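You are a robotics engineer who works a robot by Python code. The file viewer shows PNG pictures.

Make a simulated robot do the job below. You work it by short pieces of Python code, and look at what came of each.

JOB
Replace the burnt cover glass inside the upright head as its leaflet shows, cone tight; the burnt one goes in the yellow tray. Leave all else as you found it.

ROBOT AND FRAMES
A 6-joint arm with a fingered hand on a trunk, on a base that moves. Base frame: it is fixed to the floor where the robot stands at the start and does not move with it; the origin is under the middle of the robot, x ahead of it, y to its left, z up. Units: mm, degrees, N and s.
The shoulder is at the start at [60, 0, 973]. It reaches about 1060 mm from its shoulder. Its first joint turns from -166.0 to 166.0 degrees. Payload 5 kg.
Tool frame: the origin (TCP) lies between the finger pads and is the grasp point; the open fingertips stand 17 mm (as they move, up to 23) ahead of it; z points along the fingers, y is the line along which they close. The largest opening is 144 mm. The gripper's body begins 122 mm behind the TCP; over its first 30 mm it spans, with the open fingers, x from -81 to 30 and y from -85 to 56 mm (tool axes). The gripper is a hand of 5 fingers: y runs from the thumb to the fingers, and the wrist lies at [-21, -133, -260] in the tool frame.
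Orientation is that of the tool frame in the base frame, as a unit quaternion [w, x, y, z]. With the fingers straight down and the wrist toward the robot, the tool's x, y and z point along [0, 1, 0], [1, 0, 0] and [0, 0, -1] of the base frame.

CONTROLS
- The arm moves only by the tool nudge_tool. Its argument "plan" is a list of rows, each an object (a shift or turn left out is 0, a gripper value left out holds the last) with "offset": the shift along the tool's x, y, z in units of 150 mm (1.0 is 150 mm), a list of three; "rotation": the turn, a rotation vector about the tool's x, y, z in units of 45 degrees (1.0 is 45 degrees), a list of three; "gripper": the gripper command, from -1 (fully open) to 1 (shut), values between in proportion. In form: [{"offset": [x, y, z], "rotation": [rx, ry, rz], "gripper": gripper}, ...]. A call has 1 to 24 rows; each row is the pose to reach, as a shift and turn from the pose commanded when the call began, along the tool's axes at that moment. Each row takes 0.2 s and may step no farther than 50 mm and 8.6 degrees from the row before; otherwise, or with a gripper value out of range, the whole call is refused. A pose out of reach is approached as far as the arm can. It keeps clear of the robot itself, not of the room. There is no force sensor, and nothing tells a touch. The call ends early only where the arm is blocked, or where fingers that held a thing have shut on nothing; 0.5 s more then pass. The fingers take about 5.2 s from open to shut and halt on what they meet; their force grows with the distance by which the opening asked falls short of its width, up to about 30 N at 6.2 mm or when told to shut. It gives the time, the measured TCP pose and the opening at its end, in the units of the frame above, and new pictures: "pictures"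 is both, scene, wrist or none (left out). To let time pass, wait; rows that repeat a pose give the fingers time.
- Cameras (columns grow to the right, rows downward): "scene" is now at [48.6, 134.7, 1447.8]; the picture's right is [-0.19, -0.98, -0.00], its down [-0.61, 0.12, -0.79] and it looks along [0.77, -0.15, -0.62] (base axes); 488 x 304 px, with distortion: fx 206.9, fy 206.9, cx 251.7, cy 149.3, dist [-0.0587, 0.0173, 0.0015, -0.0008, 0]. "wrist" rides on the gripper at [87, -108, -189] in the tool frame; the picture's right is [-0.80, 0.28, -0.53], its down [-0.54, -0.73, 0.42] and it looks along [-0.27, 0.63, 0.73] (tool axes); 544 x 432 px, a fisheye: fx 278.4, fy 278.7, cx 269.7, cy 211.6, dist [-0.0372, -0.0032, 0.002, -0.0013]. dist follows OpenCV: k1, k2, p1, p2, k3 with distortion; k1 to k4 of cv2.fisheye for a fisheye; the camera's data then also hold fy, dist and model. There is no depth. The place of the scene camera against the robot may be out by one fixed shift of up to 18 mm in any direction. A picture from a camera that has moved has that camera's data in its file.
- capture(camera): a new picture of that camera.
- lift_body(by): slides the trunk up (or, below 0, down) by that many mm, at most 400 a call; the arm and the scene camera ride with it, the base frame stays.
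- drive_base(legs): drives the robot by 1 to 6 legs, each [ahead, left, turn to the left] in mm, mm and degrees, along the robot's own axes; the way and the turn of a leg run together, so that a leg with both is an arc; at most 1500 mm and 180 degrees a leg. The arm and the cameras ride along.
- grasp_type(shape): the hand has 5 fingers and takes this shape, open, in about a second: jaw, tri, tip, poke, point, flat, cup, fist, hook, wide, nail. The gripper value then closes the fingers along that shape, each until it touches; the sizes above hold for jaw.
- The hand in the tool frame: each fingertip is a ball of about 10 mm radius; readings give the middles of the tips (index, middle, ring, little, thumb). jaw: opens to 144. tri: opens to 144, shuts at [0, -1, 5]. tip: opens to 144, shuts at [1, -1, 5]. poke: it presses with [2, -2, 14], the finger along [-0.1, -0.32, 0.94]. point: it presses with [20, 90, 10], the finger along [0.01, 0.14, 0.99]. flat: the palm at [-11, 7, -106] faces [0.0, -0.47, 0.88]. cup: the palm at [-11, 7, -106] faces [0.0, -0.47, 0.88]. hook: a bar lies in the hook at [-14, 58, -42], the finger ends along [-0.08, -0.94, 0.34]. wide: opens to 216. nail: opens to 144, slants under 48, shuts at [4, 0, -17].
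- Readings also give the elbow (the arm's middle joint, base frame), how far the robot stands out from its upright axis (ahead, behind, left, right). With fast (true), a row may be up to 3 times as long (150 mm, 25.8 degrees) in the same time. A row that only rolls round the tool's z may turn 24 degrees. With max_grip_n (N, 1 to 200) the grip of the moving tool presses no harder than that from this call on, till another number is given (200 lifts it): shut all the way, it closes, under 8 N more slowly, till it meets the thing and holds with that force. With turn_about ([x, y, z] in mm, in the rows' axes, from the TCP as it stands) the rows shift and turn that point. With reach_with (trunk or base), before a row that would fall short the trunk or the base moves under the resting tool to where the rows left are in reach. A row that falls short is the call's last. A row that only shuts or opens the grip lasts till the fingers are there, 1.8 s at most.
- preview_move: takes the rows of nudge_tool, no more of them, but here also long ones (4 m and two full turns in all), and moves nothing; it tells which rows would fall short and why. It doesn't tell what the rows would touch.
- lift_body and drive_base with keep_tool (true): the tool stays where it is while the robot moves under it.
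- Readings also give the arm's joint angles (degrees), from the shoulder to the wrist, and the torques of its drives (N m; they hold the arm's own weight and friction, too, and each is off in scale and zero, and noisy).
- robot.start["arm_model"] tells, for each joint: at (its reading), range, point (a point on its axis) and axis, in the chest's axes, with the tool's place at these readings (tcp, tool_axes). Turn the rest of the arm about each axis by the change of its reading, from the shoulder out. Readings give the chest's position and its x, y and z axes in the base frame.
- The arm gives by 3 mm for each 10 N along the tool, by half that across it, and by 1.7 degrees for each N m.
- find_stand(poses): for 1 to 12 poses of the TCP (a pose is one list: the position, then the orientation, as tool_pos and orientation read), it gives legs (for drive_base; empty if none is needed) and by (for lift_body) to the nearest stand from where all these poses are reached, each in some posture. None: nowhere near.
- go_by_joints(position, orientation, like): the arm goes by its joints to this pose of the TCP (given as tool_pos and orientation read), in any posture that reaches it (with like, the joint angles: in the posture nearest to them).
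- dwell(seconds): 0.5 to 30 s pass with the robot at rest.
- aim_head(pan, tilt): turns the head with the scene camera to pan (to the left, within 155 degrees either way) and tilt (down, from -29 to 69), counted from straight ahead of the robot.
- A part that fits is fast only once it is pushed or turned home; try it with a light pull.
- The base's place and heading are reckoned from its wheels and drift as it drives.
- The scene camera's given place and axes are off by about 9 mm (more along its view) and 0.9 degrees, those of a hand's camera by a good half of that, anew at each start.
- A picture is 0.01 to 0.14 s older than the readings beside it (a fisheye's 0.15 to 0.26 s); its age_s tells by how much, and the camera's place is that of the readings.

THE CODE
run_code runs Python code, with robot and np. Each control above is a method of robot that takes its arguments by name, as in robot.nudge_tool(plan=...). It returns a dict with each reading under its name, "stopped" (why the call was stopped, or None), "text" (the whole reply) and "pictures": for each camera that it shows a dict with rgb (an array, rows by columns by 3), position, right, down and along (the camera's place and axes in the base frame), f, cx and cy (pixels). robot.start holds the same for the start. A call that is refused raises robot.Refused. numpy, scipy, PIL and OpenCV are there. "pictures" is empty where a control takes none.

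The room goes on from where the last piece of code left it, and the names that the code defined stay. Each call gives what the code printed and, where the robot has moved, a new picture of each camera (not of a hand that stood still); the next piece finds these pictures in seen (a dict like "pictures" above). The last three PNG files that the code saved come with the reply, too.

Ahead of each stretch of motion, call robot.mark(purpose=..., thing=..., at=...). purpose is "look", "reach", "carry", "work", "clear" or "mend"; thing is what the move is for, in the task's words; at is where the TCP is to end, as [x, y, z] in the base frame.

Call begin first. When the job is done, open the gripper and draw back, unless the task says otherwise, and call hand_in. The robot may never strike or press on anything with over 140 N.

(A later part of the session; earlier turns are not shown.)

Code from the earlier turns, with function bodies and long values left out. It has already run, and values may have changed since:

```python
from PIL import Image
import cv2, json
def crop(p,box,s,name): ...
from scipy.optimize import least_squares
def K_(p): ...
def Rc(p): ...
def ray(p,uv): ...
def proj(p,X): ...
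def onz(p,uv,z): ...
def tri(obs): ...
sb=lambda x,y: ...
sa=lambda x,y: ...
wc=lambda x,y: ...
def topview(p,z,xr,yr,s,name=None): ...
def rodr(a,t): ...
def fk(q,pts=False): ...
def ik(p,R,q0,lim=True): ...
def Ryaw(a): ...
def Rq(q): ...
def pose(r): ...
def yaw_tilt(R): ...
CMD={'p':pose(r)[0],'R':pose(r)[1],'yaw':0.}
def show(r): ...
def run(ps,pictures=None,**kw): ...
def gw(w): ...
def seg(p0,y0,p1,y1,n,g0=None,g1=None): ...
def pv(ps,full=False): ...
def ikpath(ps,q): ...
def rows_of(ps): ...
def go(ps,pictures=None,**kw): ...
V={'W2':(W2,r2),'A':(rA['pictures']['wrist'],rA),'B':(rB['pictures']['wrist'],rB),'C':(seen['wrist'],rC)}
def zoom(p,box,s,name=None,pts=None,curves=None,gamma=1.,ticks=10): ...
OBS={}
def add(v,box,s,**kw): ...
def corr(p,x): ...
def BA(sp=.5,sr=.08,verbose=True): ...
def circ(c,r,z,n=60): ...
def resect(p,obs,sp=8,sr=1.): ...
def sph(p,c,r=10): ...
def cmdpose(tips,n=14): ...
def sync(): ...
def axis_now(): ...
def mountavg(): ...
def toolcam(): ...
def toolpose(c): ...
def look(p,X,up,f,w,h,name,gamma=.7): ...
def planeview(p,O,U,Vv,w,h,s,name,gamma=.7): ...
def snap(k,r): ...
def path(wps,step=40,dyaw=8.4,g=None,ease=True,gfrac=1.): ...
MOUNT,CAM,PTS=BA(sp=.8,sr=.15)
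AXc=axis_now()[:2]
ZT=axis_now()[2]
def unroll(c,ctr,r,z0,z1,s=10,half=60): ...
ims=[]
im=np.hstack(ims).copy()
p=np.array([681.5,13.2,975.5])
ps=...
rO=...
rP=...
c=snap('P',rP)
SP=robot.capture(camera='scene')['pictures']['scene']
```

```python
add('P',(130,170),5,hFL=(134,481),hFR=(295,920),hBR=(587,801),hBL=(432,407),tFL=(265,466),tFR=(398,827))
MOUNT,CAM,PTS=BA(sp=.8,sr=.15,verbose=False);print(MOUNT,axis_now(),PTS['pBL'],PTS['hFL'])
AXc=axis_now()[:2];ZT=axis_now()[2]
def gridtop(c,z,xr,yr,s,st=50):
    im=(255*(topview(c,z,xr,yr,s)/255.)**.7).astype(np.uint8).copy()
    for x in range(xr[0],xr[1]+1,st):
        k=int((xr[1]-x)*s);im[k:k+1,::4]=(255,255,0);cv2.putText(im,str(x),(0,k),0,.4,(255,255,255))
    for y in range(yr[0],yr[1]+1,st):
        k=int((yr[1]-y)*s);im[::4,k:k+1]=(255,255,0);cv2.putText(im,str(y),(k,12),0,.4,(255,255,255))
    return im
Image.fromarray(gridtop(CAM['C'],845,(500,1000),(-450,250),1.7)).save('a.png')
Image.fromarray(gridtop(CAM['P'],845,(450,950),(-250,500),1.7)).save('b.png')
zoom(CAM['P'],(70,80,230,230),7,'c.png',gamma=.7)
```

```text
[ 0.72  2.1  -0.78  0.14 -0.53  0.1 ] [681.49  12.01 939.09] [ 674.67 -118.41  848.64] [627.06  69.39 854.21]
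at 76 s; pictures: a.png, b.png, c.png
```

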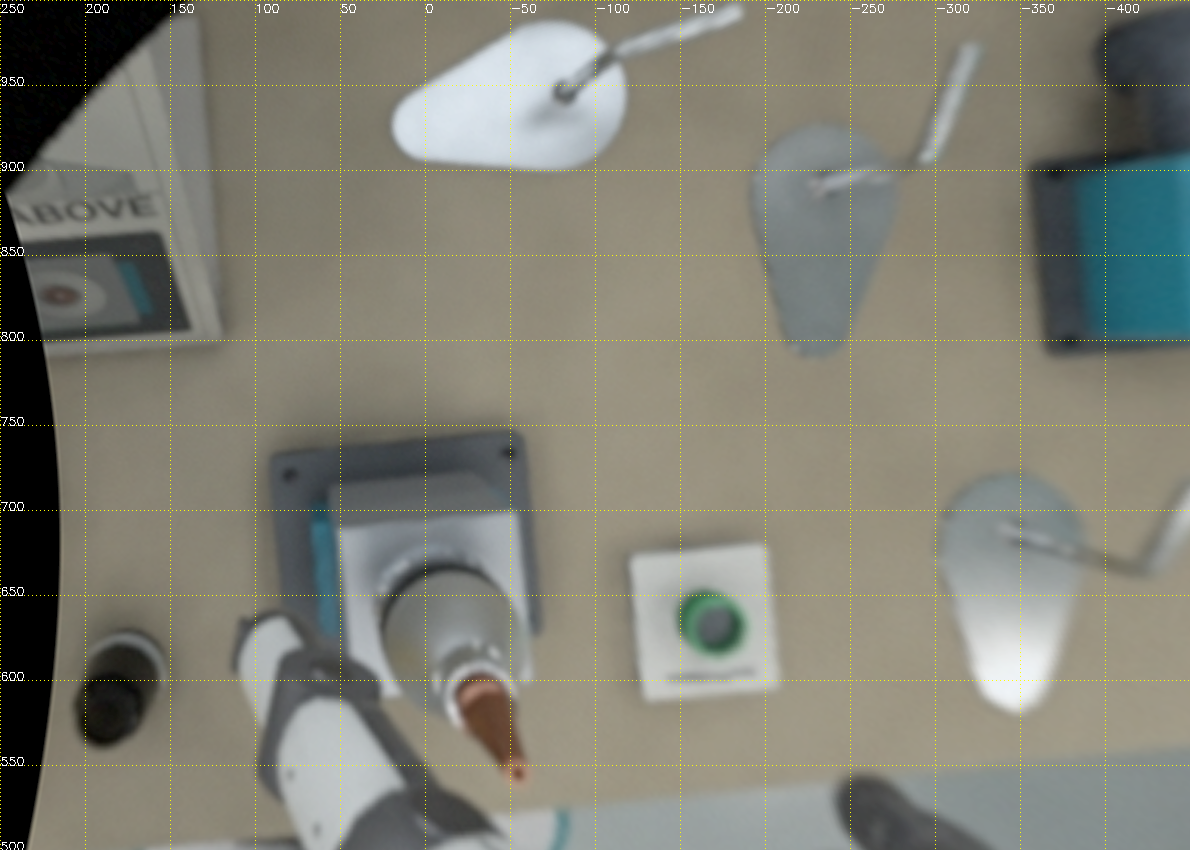

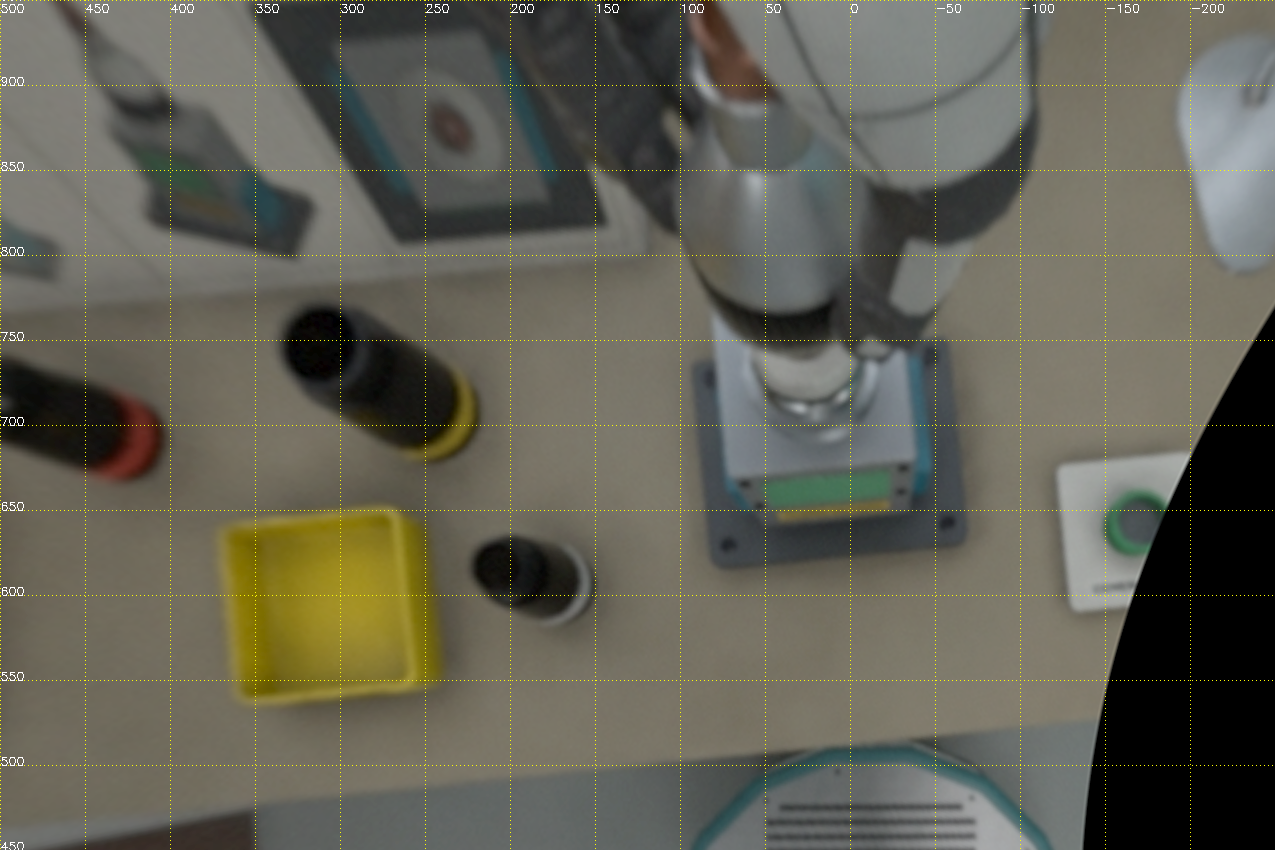

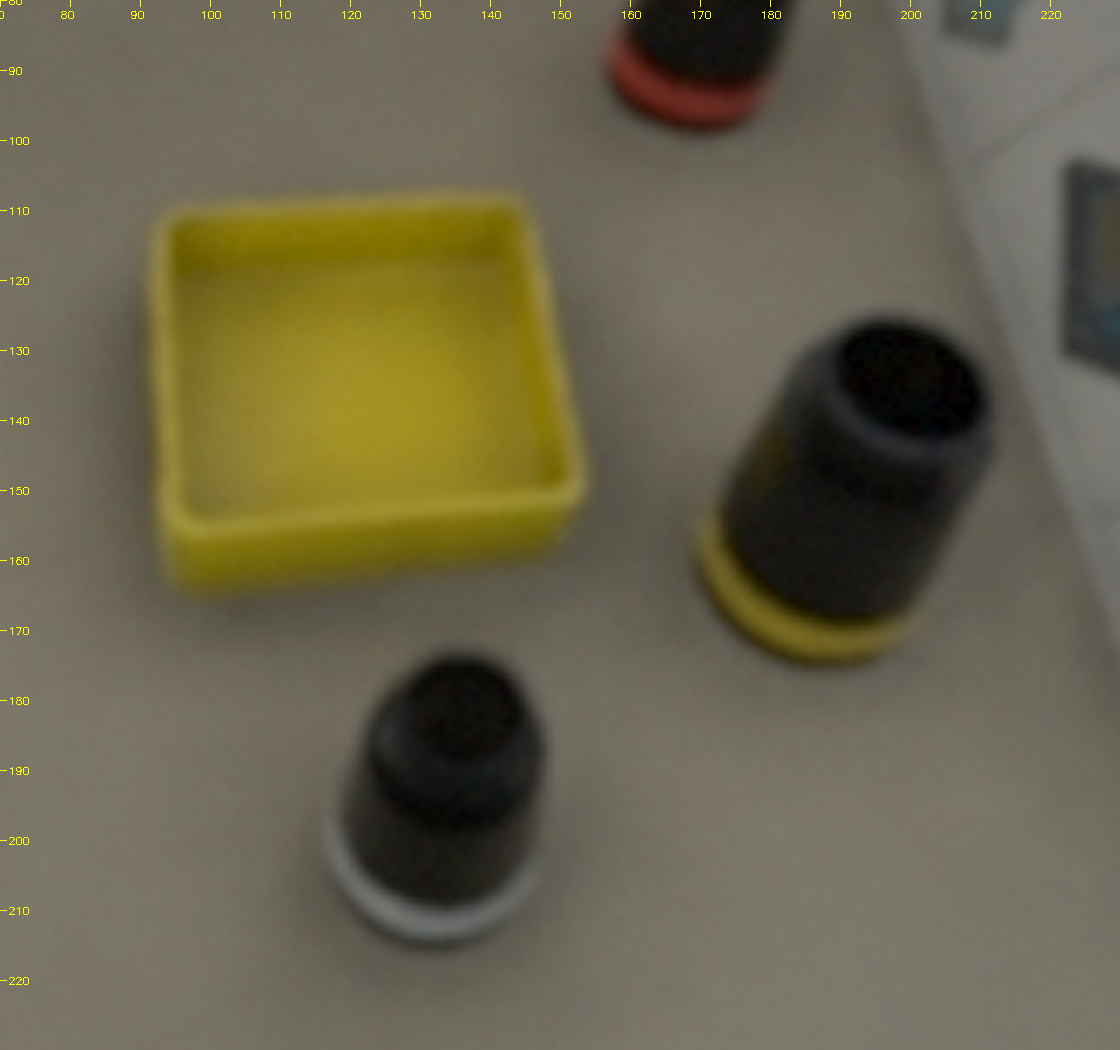

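```python
CONE=np.array([810.,-100.])
robot.mark(purpose="carry",thing="cone (stand it on the table)",at=[*CONE,867])
ps=path([[790,-83,1005,50],[*CONE,920,50],[*CONE,880,50]],step=32,ease=False)
ps+=[(np.array([*CONE,z]),Ryaw(50),None,50) for z in(873,869.5,867,866)]
rQ=go(ps)
c=snap('Q',rQ)
zoom(c,(110,40,330,340),4,'a.png',pts=[proj(c,X) for X in PTS.values()],gamma=.7)
```

```text
t 79.4 pos [ 809.1 -100.9  865.7] err [-0.9 -0.9 -0.3] yaw/tilt 50.01 [-0.22  0.08] roterr [0.08 0.22 0.01] w 42.4 stopped None
  q [22.3, 31.4, 0.0, 93.7, 29.7, 61.5, -117.0] tau [-0.68, -28.74, 0.62, -14.71, 2.17, 1.13, -0.02] chest [147.1, 0.7, 1047.8]
  tips [[11.6, 33.4, 6.1], [-14.2, 31.5, 5.8], [-35.7, -6.1, -93.0], [-51.6, -7.5, -100.2], [4.0, -36.2, 4.7]]
at 79 s; pictures: scene, wrist, a.png
```

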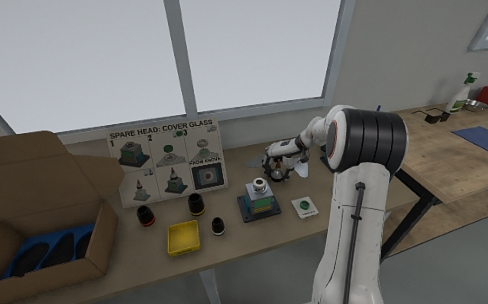

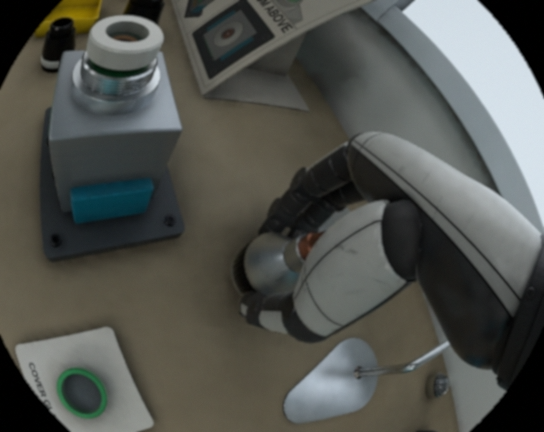

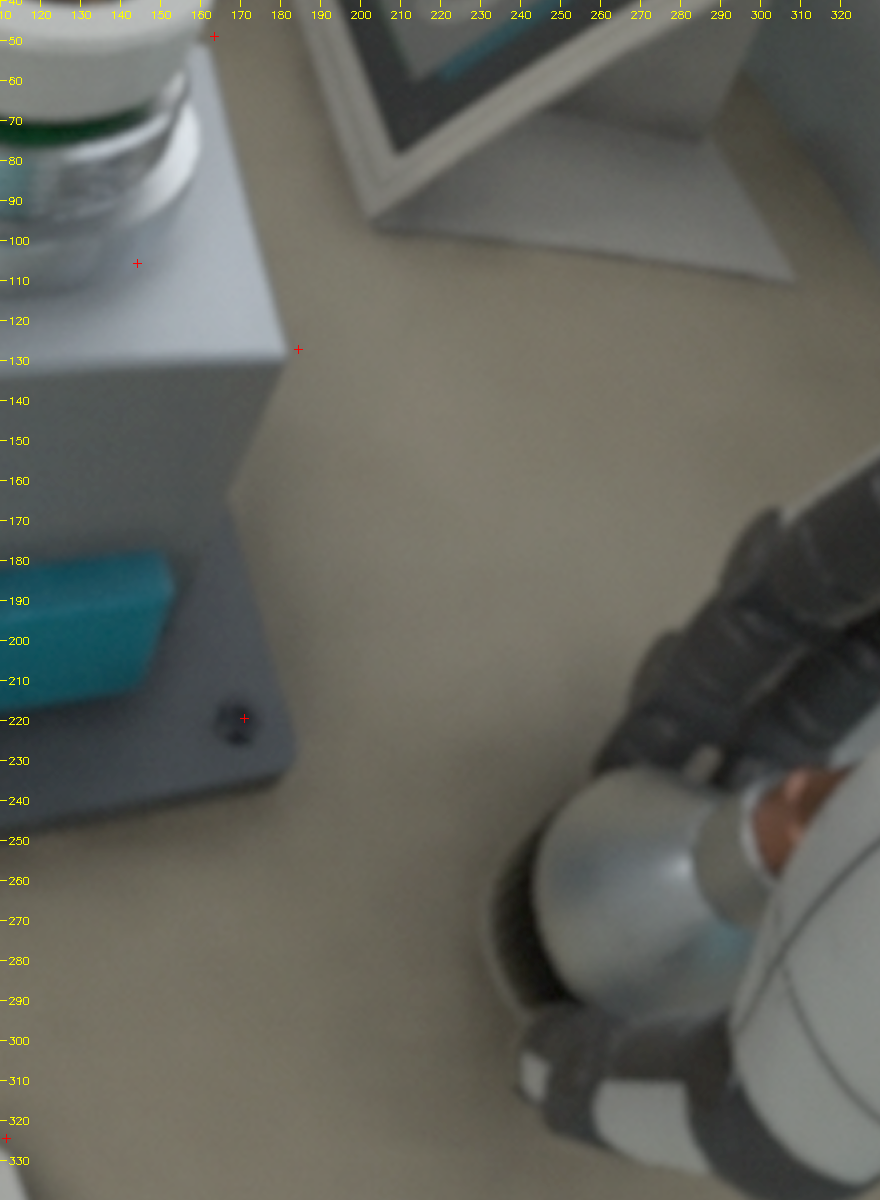

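```python
for z in (862.5,859.5):
    rQ2=go([(np.array([*CONE,z+.5]),Ryaw(50),None,50),(np.array([*CONE,z]),Ryaw(50),None,50)])
    if rQ2['tool_pos'][2]-z>1.2:break
c=snap('Q2',rQ2);print(toolpose(c)[0],toolpose(corr(V['Q'][0],MOUNT))[0])
zoom(c,(30,0,200,270),4.5,'a.png',pts=[proj(c,X) for X in PTS.values()],gamma=.7)
zoom(c,(0,300,180,432),6,'b.png',pts=[proj(c,X) for X in PTS.values()],gamma=.7)
zoom(c,(60,5,180,125),10,'c.png',gamma=.7)
```

```text
t 80.1 pos [ 810.5 -100.5  863.6] err [ 0.5 -0.5  1.1] yaw/tilt 50.01 [-0.22  0.08] roterr [0.08 0.22 0.01] w 42.4 stopped None
  q [22.3, 31.7, 0.0, 93.5, 29.9, 61.4, -117.1] tau [-0.56, -29.28, 0.61, -14.5, 2.13, 1.12, -0.04] chest [147.1, 0.7, 1047.8]
  tips [[11.6, 33.4, 6.1], [-14.2, 31.5, 5.8], [-35.7, -6.1, -93.0], [-51.6, -7.5, -100.2], [4.0, -36.2, 4.7]]
t 80.7 pos [ 810.4 -101.7  859.6] err [ 0.4 -1.7  0.1] yaw/tilt 50.01 [-0.15 -0.07] roterr [-0.07  0.15  0.01] w 43.0 stopped None
  q [22.2, 31.9, 0.0, 93.6, 30.1, 61.1, -117.3] tau [-0.72, -26.18, 0.57, -13.59, 1.49, 0.66, -0.03] chest [146.8, 0.8, 1048.0]
  tips [[11.6, 31.4, 5.6], [-14.2, 31.5, 5.8], [-35.7, -6.1, -93.0], [-51.6, -7.5, -100.2], [4.0, -36.2, 4.7]]
[ 810.17 -100.6   861.89] [808.8  -99.79 865.12]
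at 81 s; pictures: scene, wrist, a.png, b.png, c.png
```

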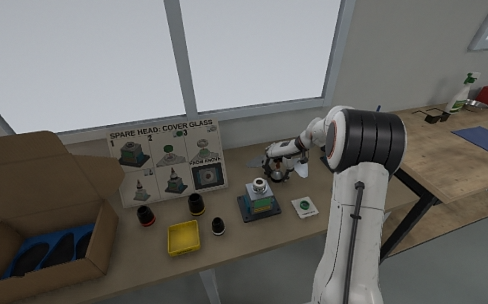

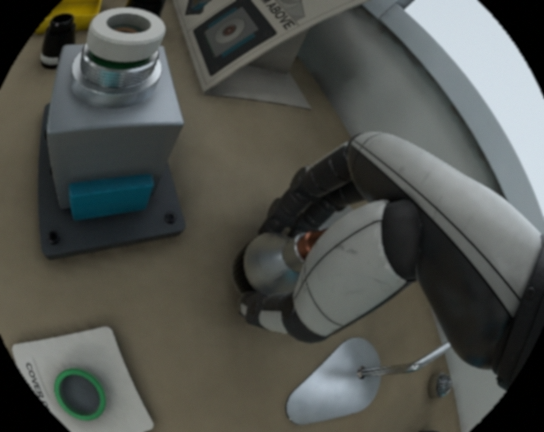

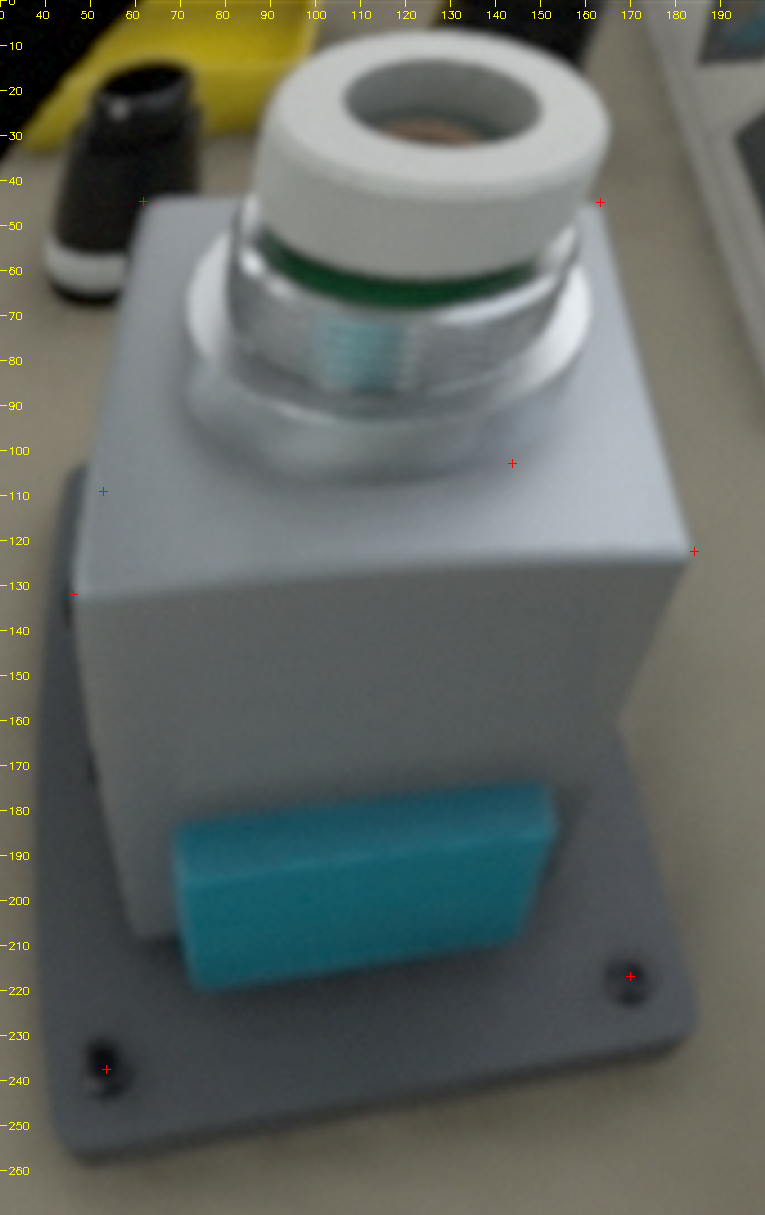

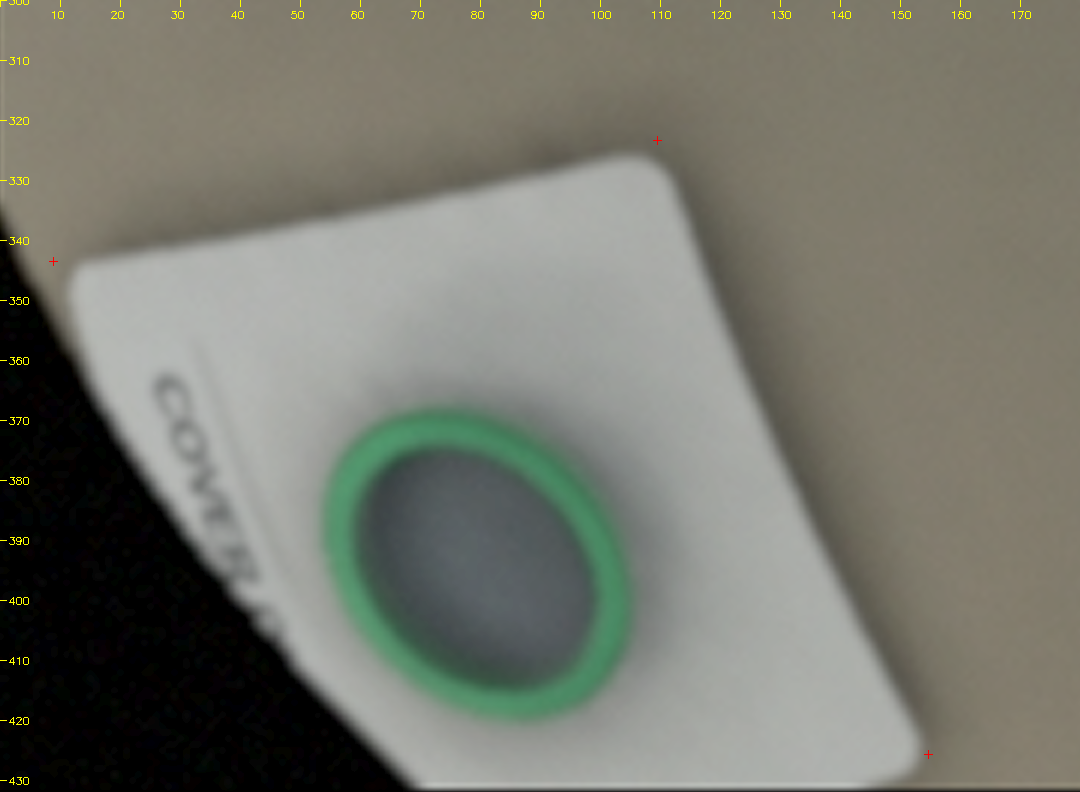

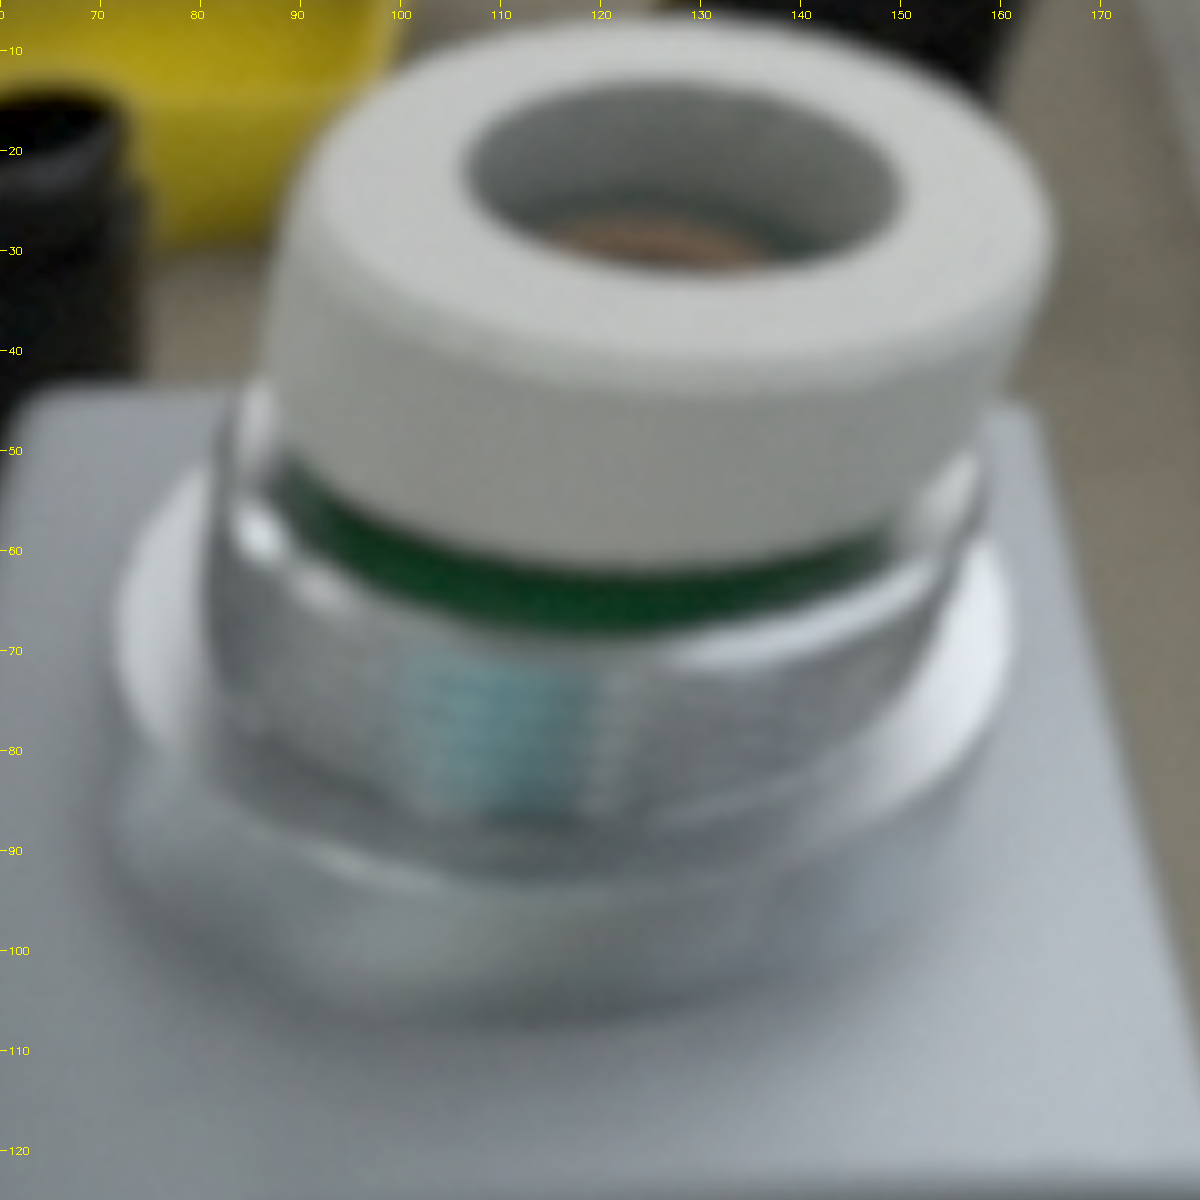

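```python
add('Q2',(30,0),4.5,hFR=(107,1068),hBR=(629,980),tFR=(71,601),tBR=(693,560),tBL=(601,202),tFL=(143,198))
add('Q2',(0,300),6,pBL=(662,146),pFL=(57,266),pBR=(930,758))
MOUNT,CAM,PTS=BA(sp=.8,sr=.15,verbose=False);print(MOUNT,axis_now(),PTS['pBL'],PTS['hFL'],toolpose(CAM['Q2'])[0])
print({n:np.round(proj(CAM['Q2'],PTS[n])-OBS[n]['Q2'],1).tolist() for n in OBS if 'Q2' in OBS[n]})
AXc=axis_now()[:2];ZT=axis_now()[2]
def px(box,s,L): return np.array(L,float)/s+np.array(box[:2])
def onzs(p,uv,z):
    d=ray(p,uv).reshape(-1,3);return p['position']+d*((z-p['position'][2])/d[:,2])[:,None]
def circres(c,uv,ctr,r,z):
    Cp=proj(c,circ(ctr,r,z,721));D=np.linalg.norm(uv[:,None]-Cp[None],axis=2);i=D.argmin(1)
    t=Cp[(i+1)%720]-Cp[(i-1)%720];t/=np.linalg.norm(t,axis=1)[:,None];d=uv-Cp[i]
    return d[:,0]*t[:,1]-d[:,1]*t[:,0]
def fitcirc(views,x0,free):
    x0=np.array(x0,float)
    def f(y):
        x=x0.copy();x[free]=y;return np.concatenate([circres(c,uv,x[:2],x[2],x[3]) for c,uv in views])
    s=least_squares(f,x0[free],diff_step=None,x_scale=1.);x=x0.copy();x[free]=s.x;return x,round(float(np.std(s.fun)),2)
B=(60,5);cq=CAM['Q2']
E={'hole':[(465,175),(500,118),(580,88),(680,78),(790,98),(870,142),(903,195),(870,245),(790,272),(700,279),(600,265),(510,230)],
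 'ringbot':[(300,462),(370,510),(460,548),(560,568),(660,573),(760,565),(860,540)],
 'ringtop':[(298,190),(340,115),(420,62),(520,33),(650,20),(790,35),(920,83),(1010,150),(1056,235),(700,393),(560,380),(850,385),(420,325)],
 'flangetop':[(195,470),(140,545),(113,625),(130,700),(165,750),(340,855),(440,880),(600,885),(880,820),(970,740),(1013,640),(995,560)],
 'flangebot':[(115,860),(180,930),(300,990),(420,1020),(560,1025),(700,1005),(850,940),(940,860)],
 'necktop':[(215,460),(232,540),(290,600),(400,645),(520,665),(650,668),(780,655),(880,615),(950,560),(985,480)],
 'neckin':[(290,510),(340,565),(420,605),(520,630),(620,636),(720,624),(820,590),(885,555)]}
for n,L in E.items():
    x,s=fitcirc([(cq,px(B,10,L))],[*AXc,20,ZT+20],[2,3]);x2,s2=fitcirc([(cq,px(B,10,L))],[*AXc,20,ZT+20],[0,2,3])
    print(n,'r',round(x[2],1),'h',round(x[3]-ZT,1),s,'| free x',x2-[*AXc,0,ZT],s2)
gq=px((0,300),6,[(323,520),(338,460),(380,420),(440,405),(510,420),(570,465),(612,525),(632,600),(620,665),(580,707),(520,721),(450,700),(390,655),(342,590)])
gd=px((85,150),10,[(354,410),(375,350),(420,316),(475,306),(535,322),(580,365),(597,420)])
gdb=px((85,150),10,[(362,505),(400,550),(465,574),(530,555),(570,515)])
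gqi=px((0,300),6,[(355,530),(375,472),(440,445),(510,465),(570,525),(597,600),(580,663),(520,689),(450,668),(390,615)])
gdi=px((85,150),10,[(379,415),(405,350),(472,324),(540,350),(571,415),(545,480),(475,507),(408,480)])
print('glass inner',fitcirc([(cq,gqi),(CAM['D'],gdi)],[640,-162,14,862],[0,1,2,3]))
x,s=fitcirc([(cq,gq),(CAM['D'],gd)],[640,-162,17,862],[0,1,2,3]);print('glass outer',x,s)
print('bottom',fitcirc([(CAM['D'],gdb)],x,[3]))
```

```text
[ 0.32  1.75 -0.9   0.05 -0.45  0.15] [681.56  11.93 938.75] [ 674.74 -118.78  848.13] [627.21  69.51 853.8 ] [ 810.28 -100.5   862.  ]
{'hFR': [-0.2, 0.7], 'hBR': [0.3, -0.1], 'tFL': [-0.1, 0.7], 'tFR': [0.2, -0.1], 'tBR': [0.3, -0.6], 'pBL': [-0.3, -0.1], 'pBR': [-0.0, -0.1], 'pFL': [-0.1, 0.0], 'tBL': [0.0, 0.2]}
hole r 2112.6 h -1039.6 7.2 | free x [ 117.12    0.   1530.43 -743.64] 7.18
ringbot r 21.3 h 26.7 0.44 | free x [ 0.7   0.   21.9  27.12] 0.09
ringtop r 390760.0 h -199500.5 13.9 | free x [  7719.6       0.    51320.55 -26053.29] 13.84
flangetop r 28.3 h 10.9 0.41 | free x [ 0.28  0.   28.32 10.84] 0.26
flangebot r 29.5 h 1.8 0.18 | free x [-0.18  0.   29.54  1.93] 0.09
necktop r 23.5 h 21.6 0.38 | free x [-0.07  0.   23.5  21.62] 0.37
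neckin r 19.8 h 21.4 0.18 | free x [ 0.07  0.   19.8  21.43] 0.18
glass inner (array([ 639.73, -162.12,   13.72,  866.54]), 0.42)
glass outer [ 639.96 -161.78   17.66  866.39] 0.32
bottom (array([ 639.96, -161.78,   17.66,  855.59]), 0.27)
at 81 s; pictures: none, as the robot has not moved
```

```python
for n,r0 in (('hole',12),('ringtop',21)):
    L=E[n];x,s=fitcirc([(cq,px(B,10,L))],[*AXc,r0,ZT+38],[2,3]);x2,s2=fitcirc([(cq,px(B,10,L))],[*AXc,r0,ZT+38],[0,2,3])
    print(n,'r',round(x[2],1),'h',round(x[3]-ZT,1),s,'| free x',x2-[*AXc,0,ZT],s2)
print(fitcirc([(cq,px(B,10,E['ringbot']))],[*AXc,20.5,ZT+26],[0,3])[0]-[*AXc,0,ZT])
C=[(28,0),(28,10),(23,21),(19.5,21),(20.5,26),(20.5,37),(12,38)]
zoom(cq,(60,5,180,125),10,'a.png',gamma=.7,curves=[proj(cq,circ(AXc,r,ZT+h)) for r,h in C])
GL=np.array([639.9,-161.9])
ims=[]
for k in ['D','E','G','J','I','K','A','P']:
    u=proj(CAM[k],[*GL,860]);box=(u[0]-25,u[1]-25,u[0]+25,u[1]+25)
    ims.append(cv2.resize(zoom(CAM[k],box,7,gamma=.7,ticks=0,curves=[proj(CAM[k],circ(GL,17.6,z)) for z in(866,850)]),(350,350)))
Image.fromarray(np.vstack([np.hstack(ims[:4]),np.hstack(ims[4:])])).save('b.png')
```

```text
hole r 12.4 h 39.5 0.36 | free x [ 0.37  0.   12.4  39.45] 0.12
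ringtop r 21.9 h 38.6 0.64 | free x [ 0.42  0.   21.97 38.6 ] 0.52
[ 0.48  0.   20.5  25.95]
at 81 s; pictures: a.png, b.png
```

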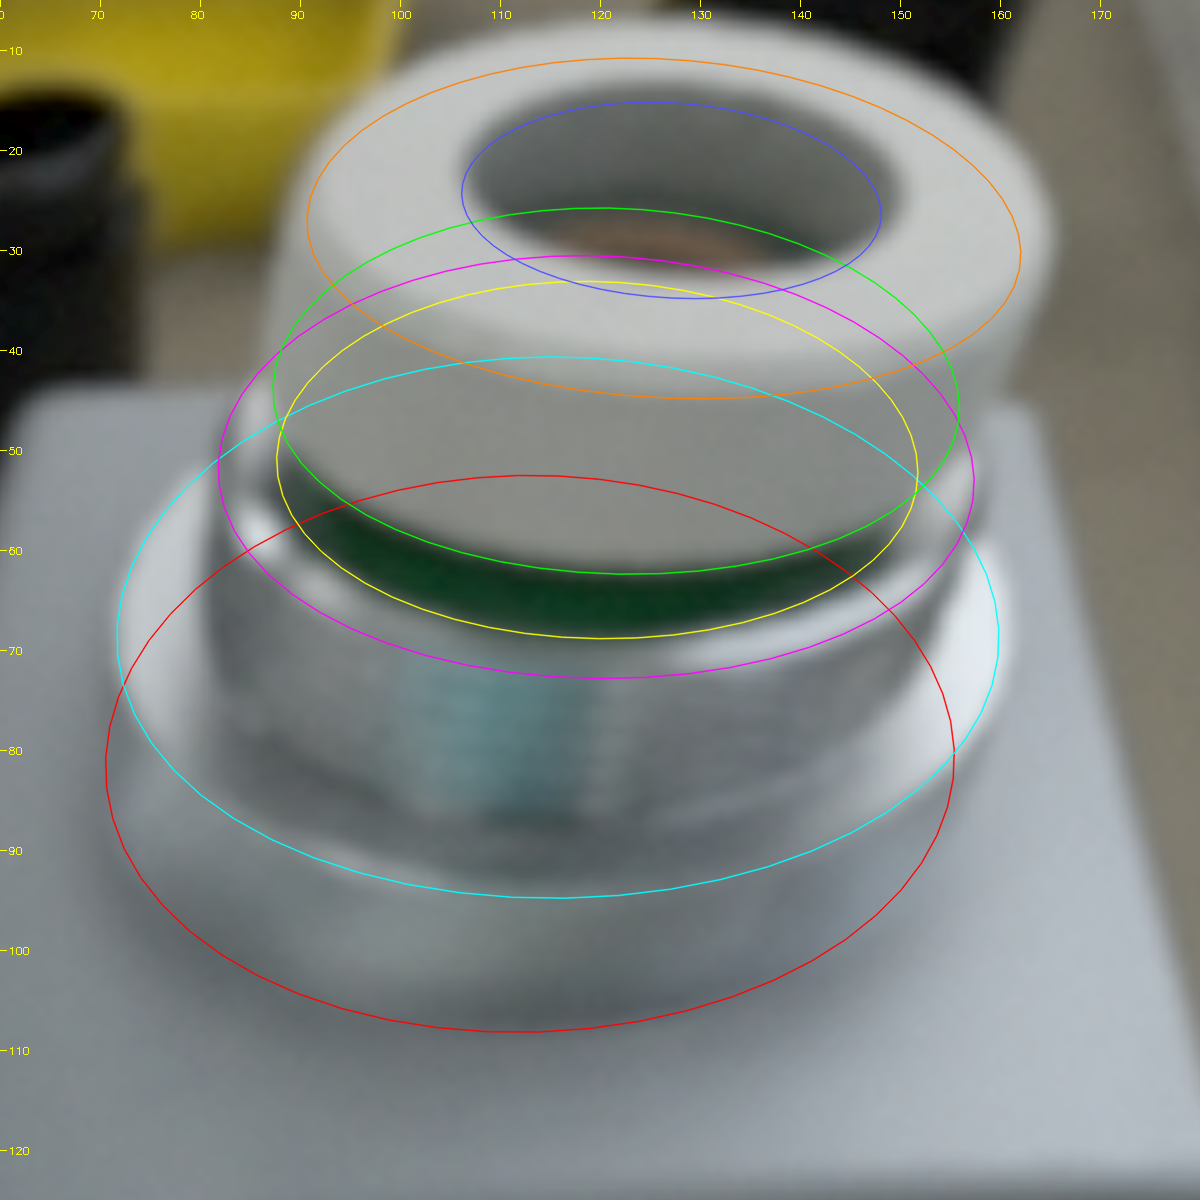

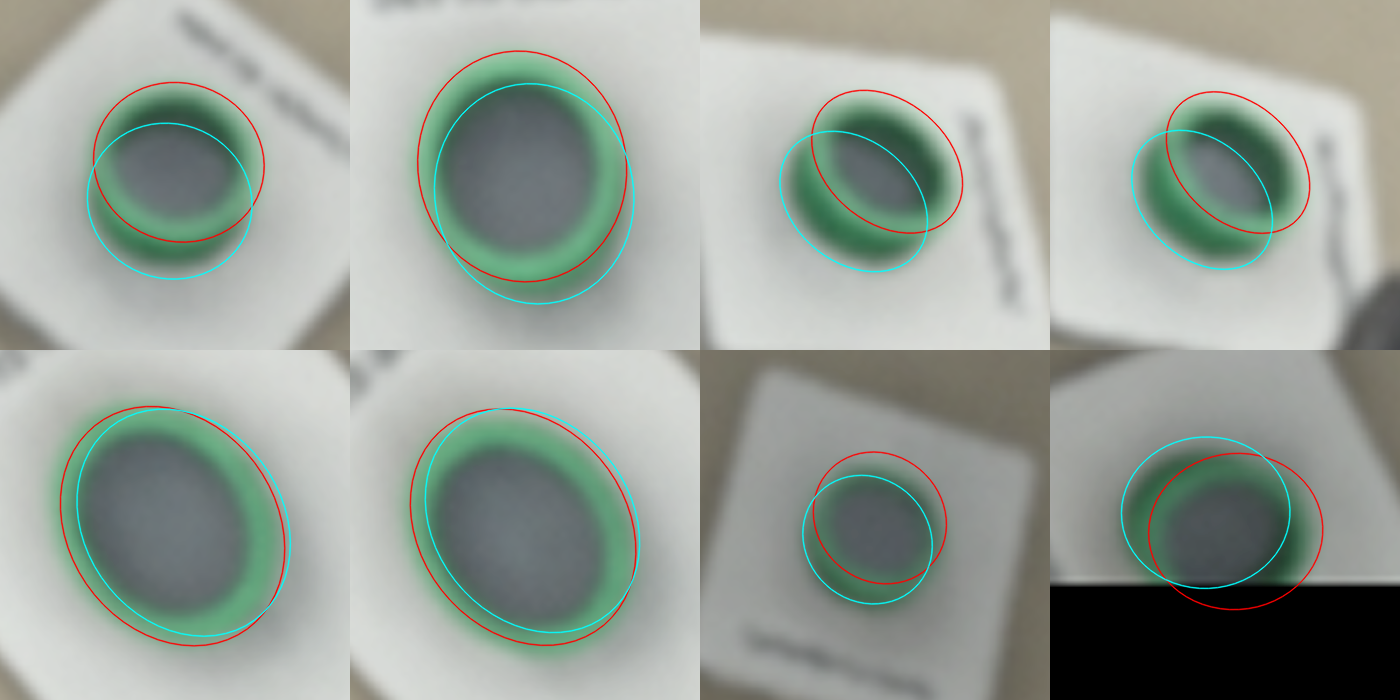

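```python
robot.mark(purpose="clear",thing="cone",at=[*CONE,960])
r=go([(np.array([*CONE,861]),Ryaw(50),None,50),(np.array([*CONE,861]),Ryaw(50),gw(70),50)])
c=snap('R0',r)
robot.mark(purpose="reach",thing="white ring on the burnt cover glass",at=[682,12.3,978])
rR=go(path([[*CONE,935,50],[785,-78,1000,50],[705,-8,1018,50],[682,12.3,1000,50]],step=35))
c=snap('R',rR)
zoom(c,(130,170,350,390),5,'a.png',pts=[proj(c,X) for X in PTS.values()],curves=[proj(c,circ(AXc+[.4,0],r_,ZT+h)) for r_,h in((12.4,39.5),(22,27))],gamma=.7)
zoom(robot.capture(camera='scene')['pictures']['scene'],(215,130,325,240),9,'b.png',gamma=.6)
```

```text
t 82.5 pos [ 810.8 -100.8  861.9] err [ 0.8 -0.8  0.9] yaw/tilt 50.01 [-0.22  0.08] roterr [0.08 0.22 0.01] w 70.1 stopped None
  q [22.3, 31.9, 0.0, 93.5, 30.0, 61.2, -117.3] tau [-0.71, -28.49, 0.61, -14.16, 1.98, 1.11, -0.02] chest [147.1, 0.7, 1047.8]
  tips [[12.2, 44.6, 5.6], [-13.2, 45.7, 6.1], [-34.9, -9.5, -78.3], [-52.4, -11.9, -88.4], [1.7, -46.5, 5.2]]
t 84.9 pos [ 682.2   12.1 1000.4] err [ 0.2 -0.2  0.4] yaw/tilt 50.01 [-0.15 -0.07] roterr [-0.07  0.15  0.01] w 70.0 stopped None
  q [14.6, -1.0, 0.0, 116.7, 24.5, 64.0, -103.8] tau [-0.55, -16.54, 0.62, -15.83, 2.02, 0.75, -0.06] chest [146.4, 0.4, 1047.3]
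  tips [[12.2, 44.6, 5.6], [-13.2, 45.7, 6.1], [-34.9, -9.5, -78.3], [-52.4, -11.9, -88.4], [1.7, -46.5, 5.2]]
at 85 s; pictures: scene, wrist, a.png, b.png
```

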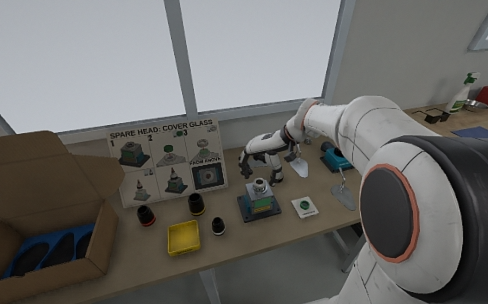

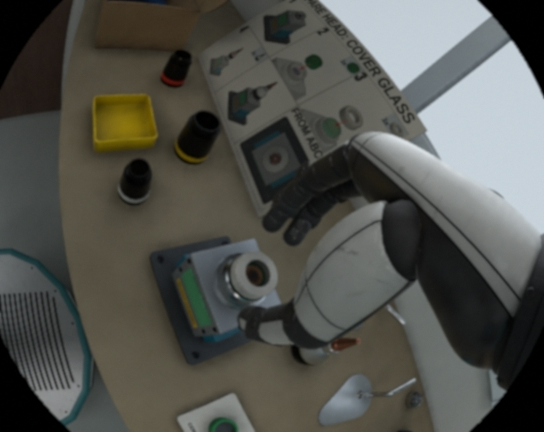

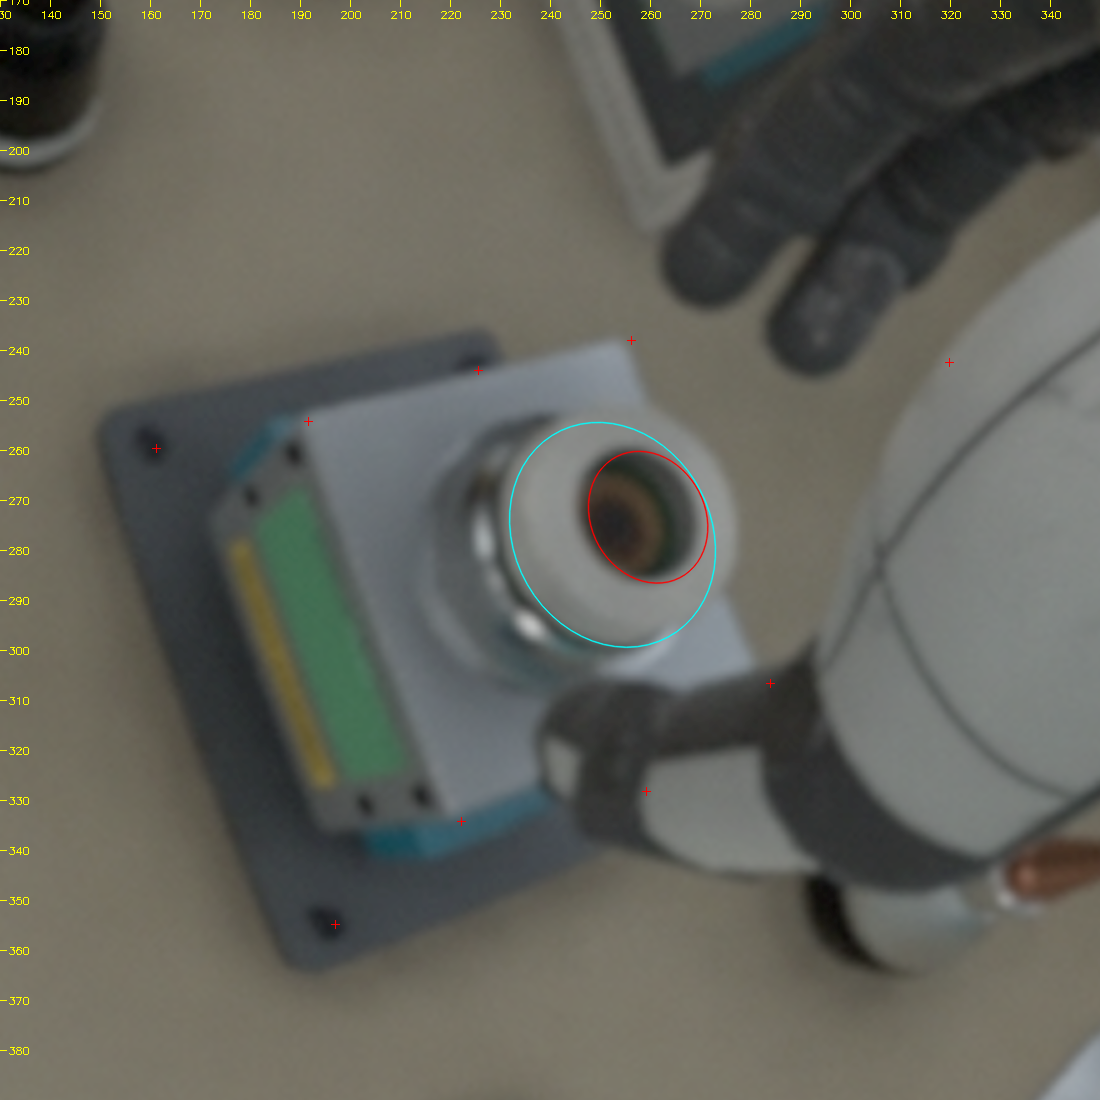

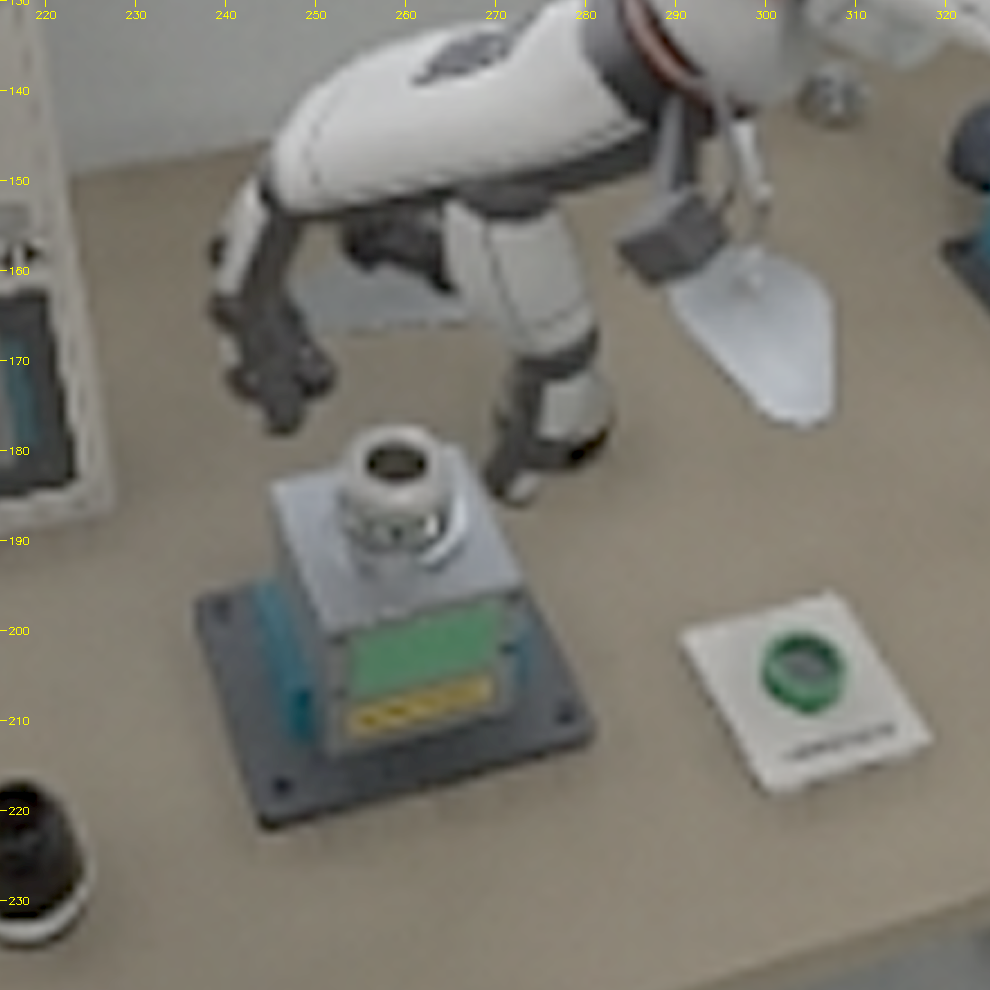

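```python
robot.mark(purpose="reach",thing="white ring on the burnt cover glass",at=[682,12.2,977.5])
ps=path([[682,12.2,977.5,50]],step=10,g=(gw(70),gw(50)),ease=False)
ps+=[(ps[-1][0],ps[-1][1],1,50)]
rS=go(ps,max_grip_n=10)
c=snap('S',rS);P,R=pose(rS)
zoom(c,(150,200,330,380),6,'a.png',pts=[proj(c,X) for X in PTS.values()],curves=[proj(c,circ(AXc+[.4,0],r_,ZT+h)) for r_,h in((12.4,39.5),(22,27))],gamma=.7)
zoom(robot.capture(camera='scene')['pictures']['scene'],(225,150,305,230),10,'b.png',gamma=.6)
```

```text
t 87.4 pos [681.   12.3 977.6] err [-1.   0.1  0.1] yaw/tilt 50.01 [-0.22  0.08] roterr [0.08 0.22 0.01] w 37.3 stopped None
  q [14.6, 0.3, 0.0, 118.5, 26.9, 61.3, -105.6] tau [-0.58, -17.13, 0.75, -15.53, 2.0, 0.75, -0.03] chest [146.4, 0.4, 1047.3]
  tips [[12.7, 26.8, 5.0], [-11.6, 26.9, 5.1], [-35.0, -9.7, -84.8], [-51.0, -11.0, -94.3], [0.6, -30.5, 3.4]]
at 87 s; pictures: scene, wrist, a.png, b.png
```

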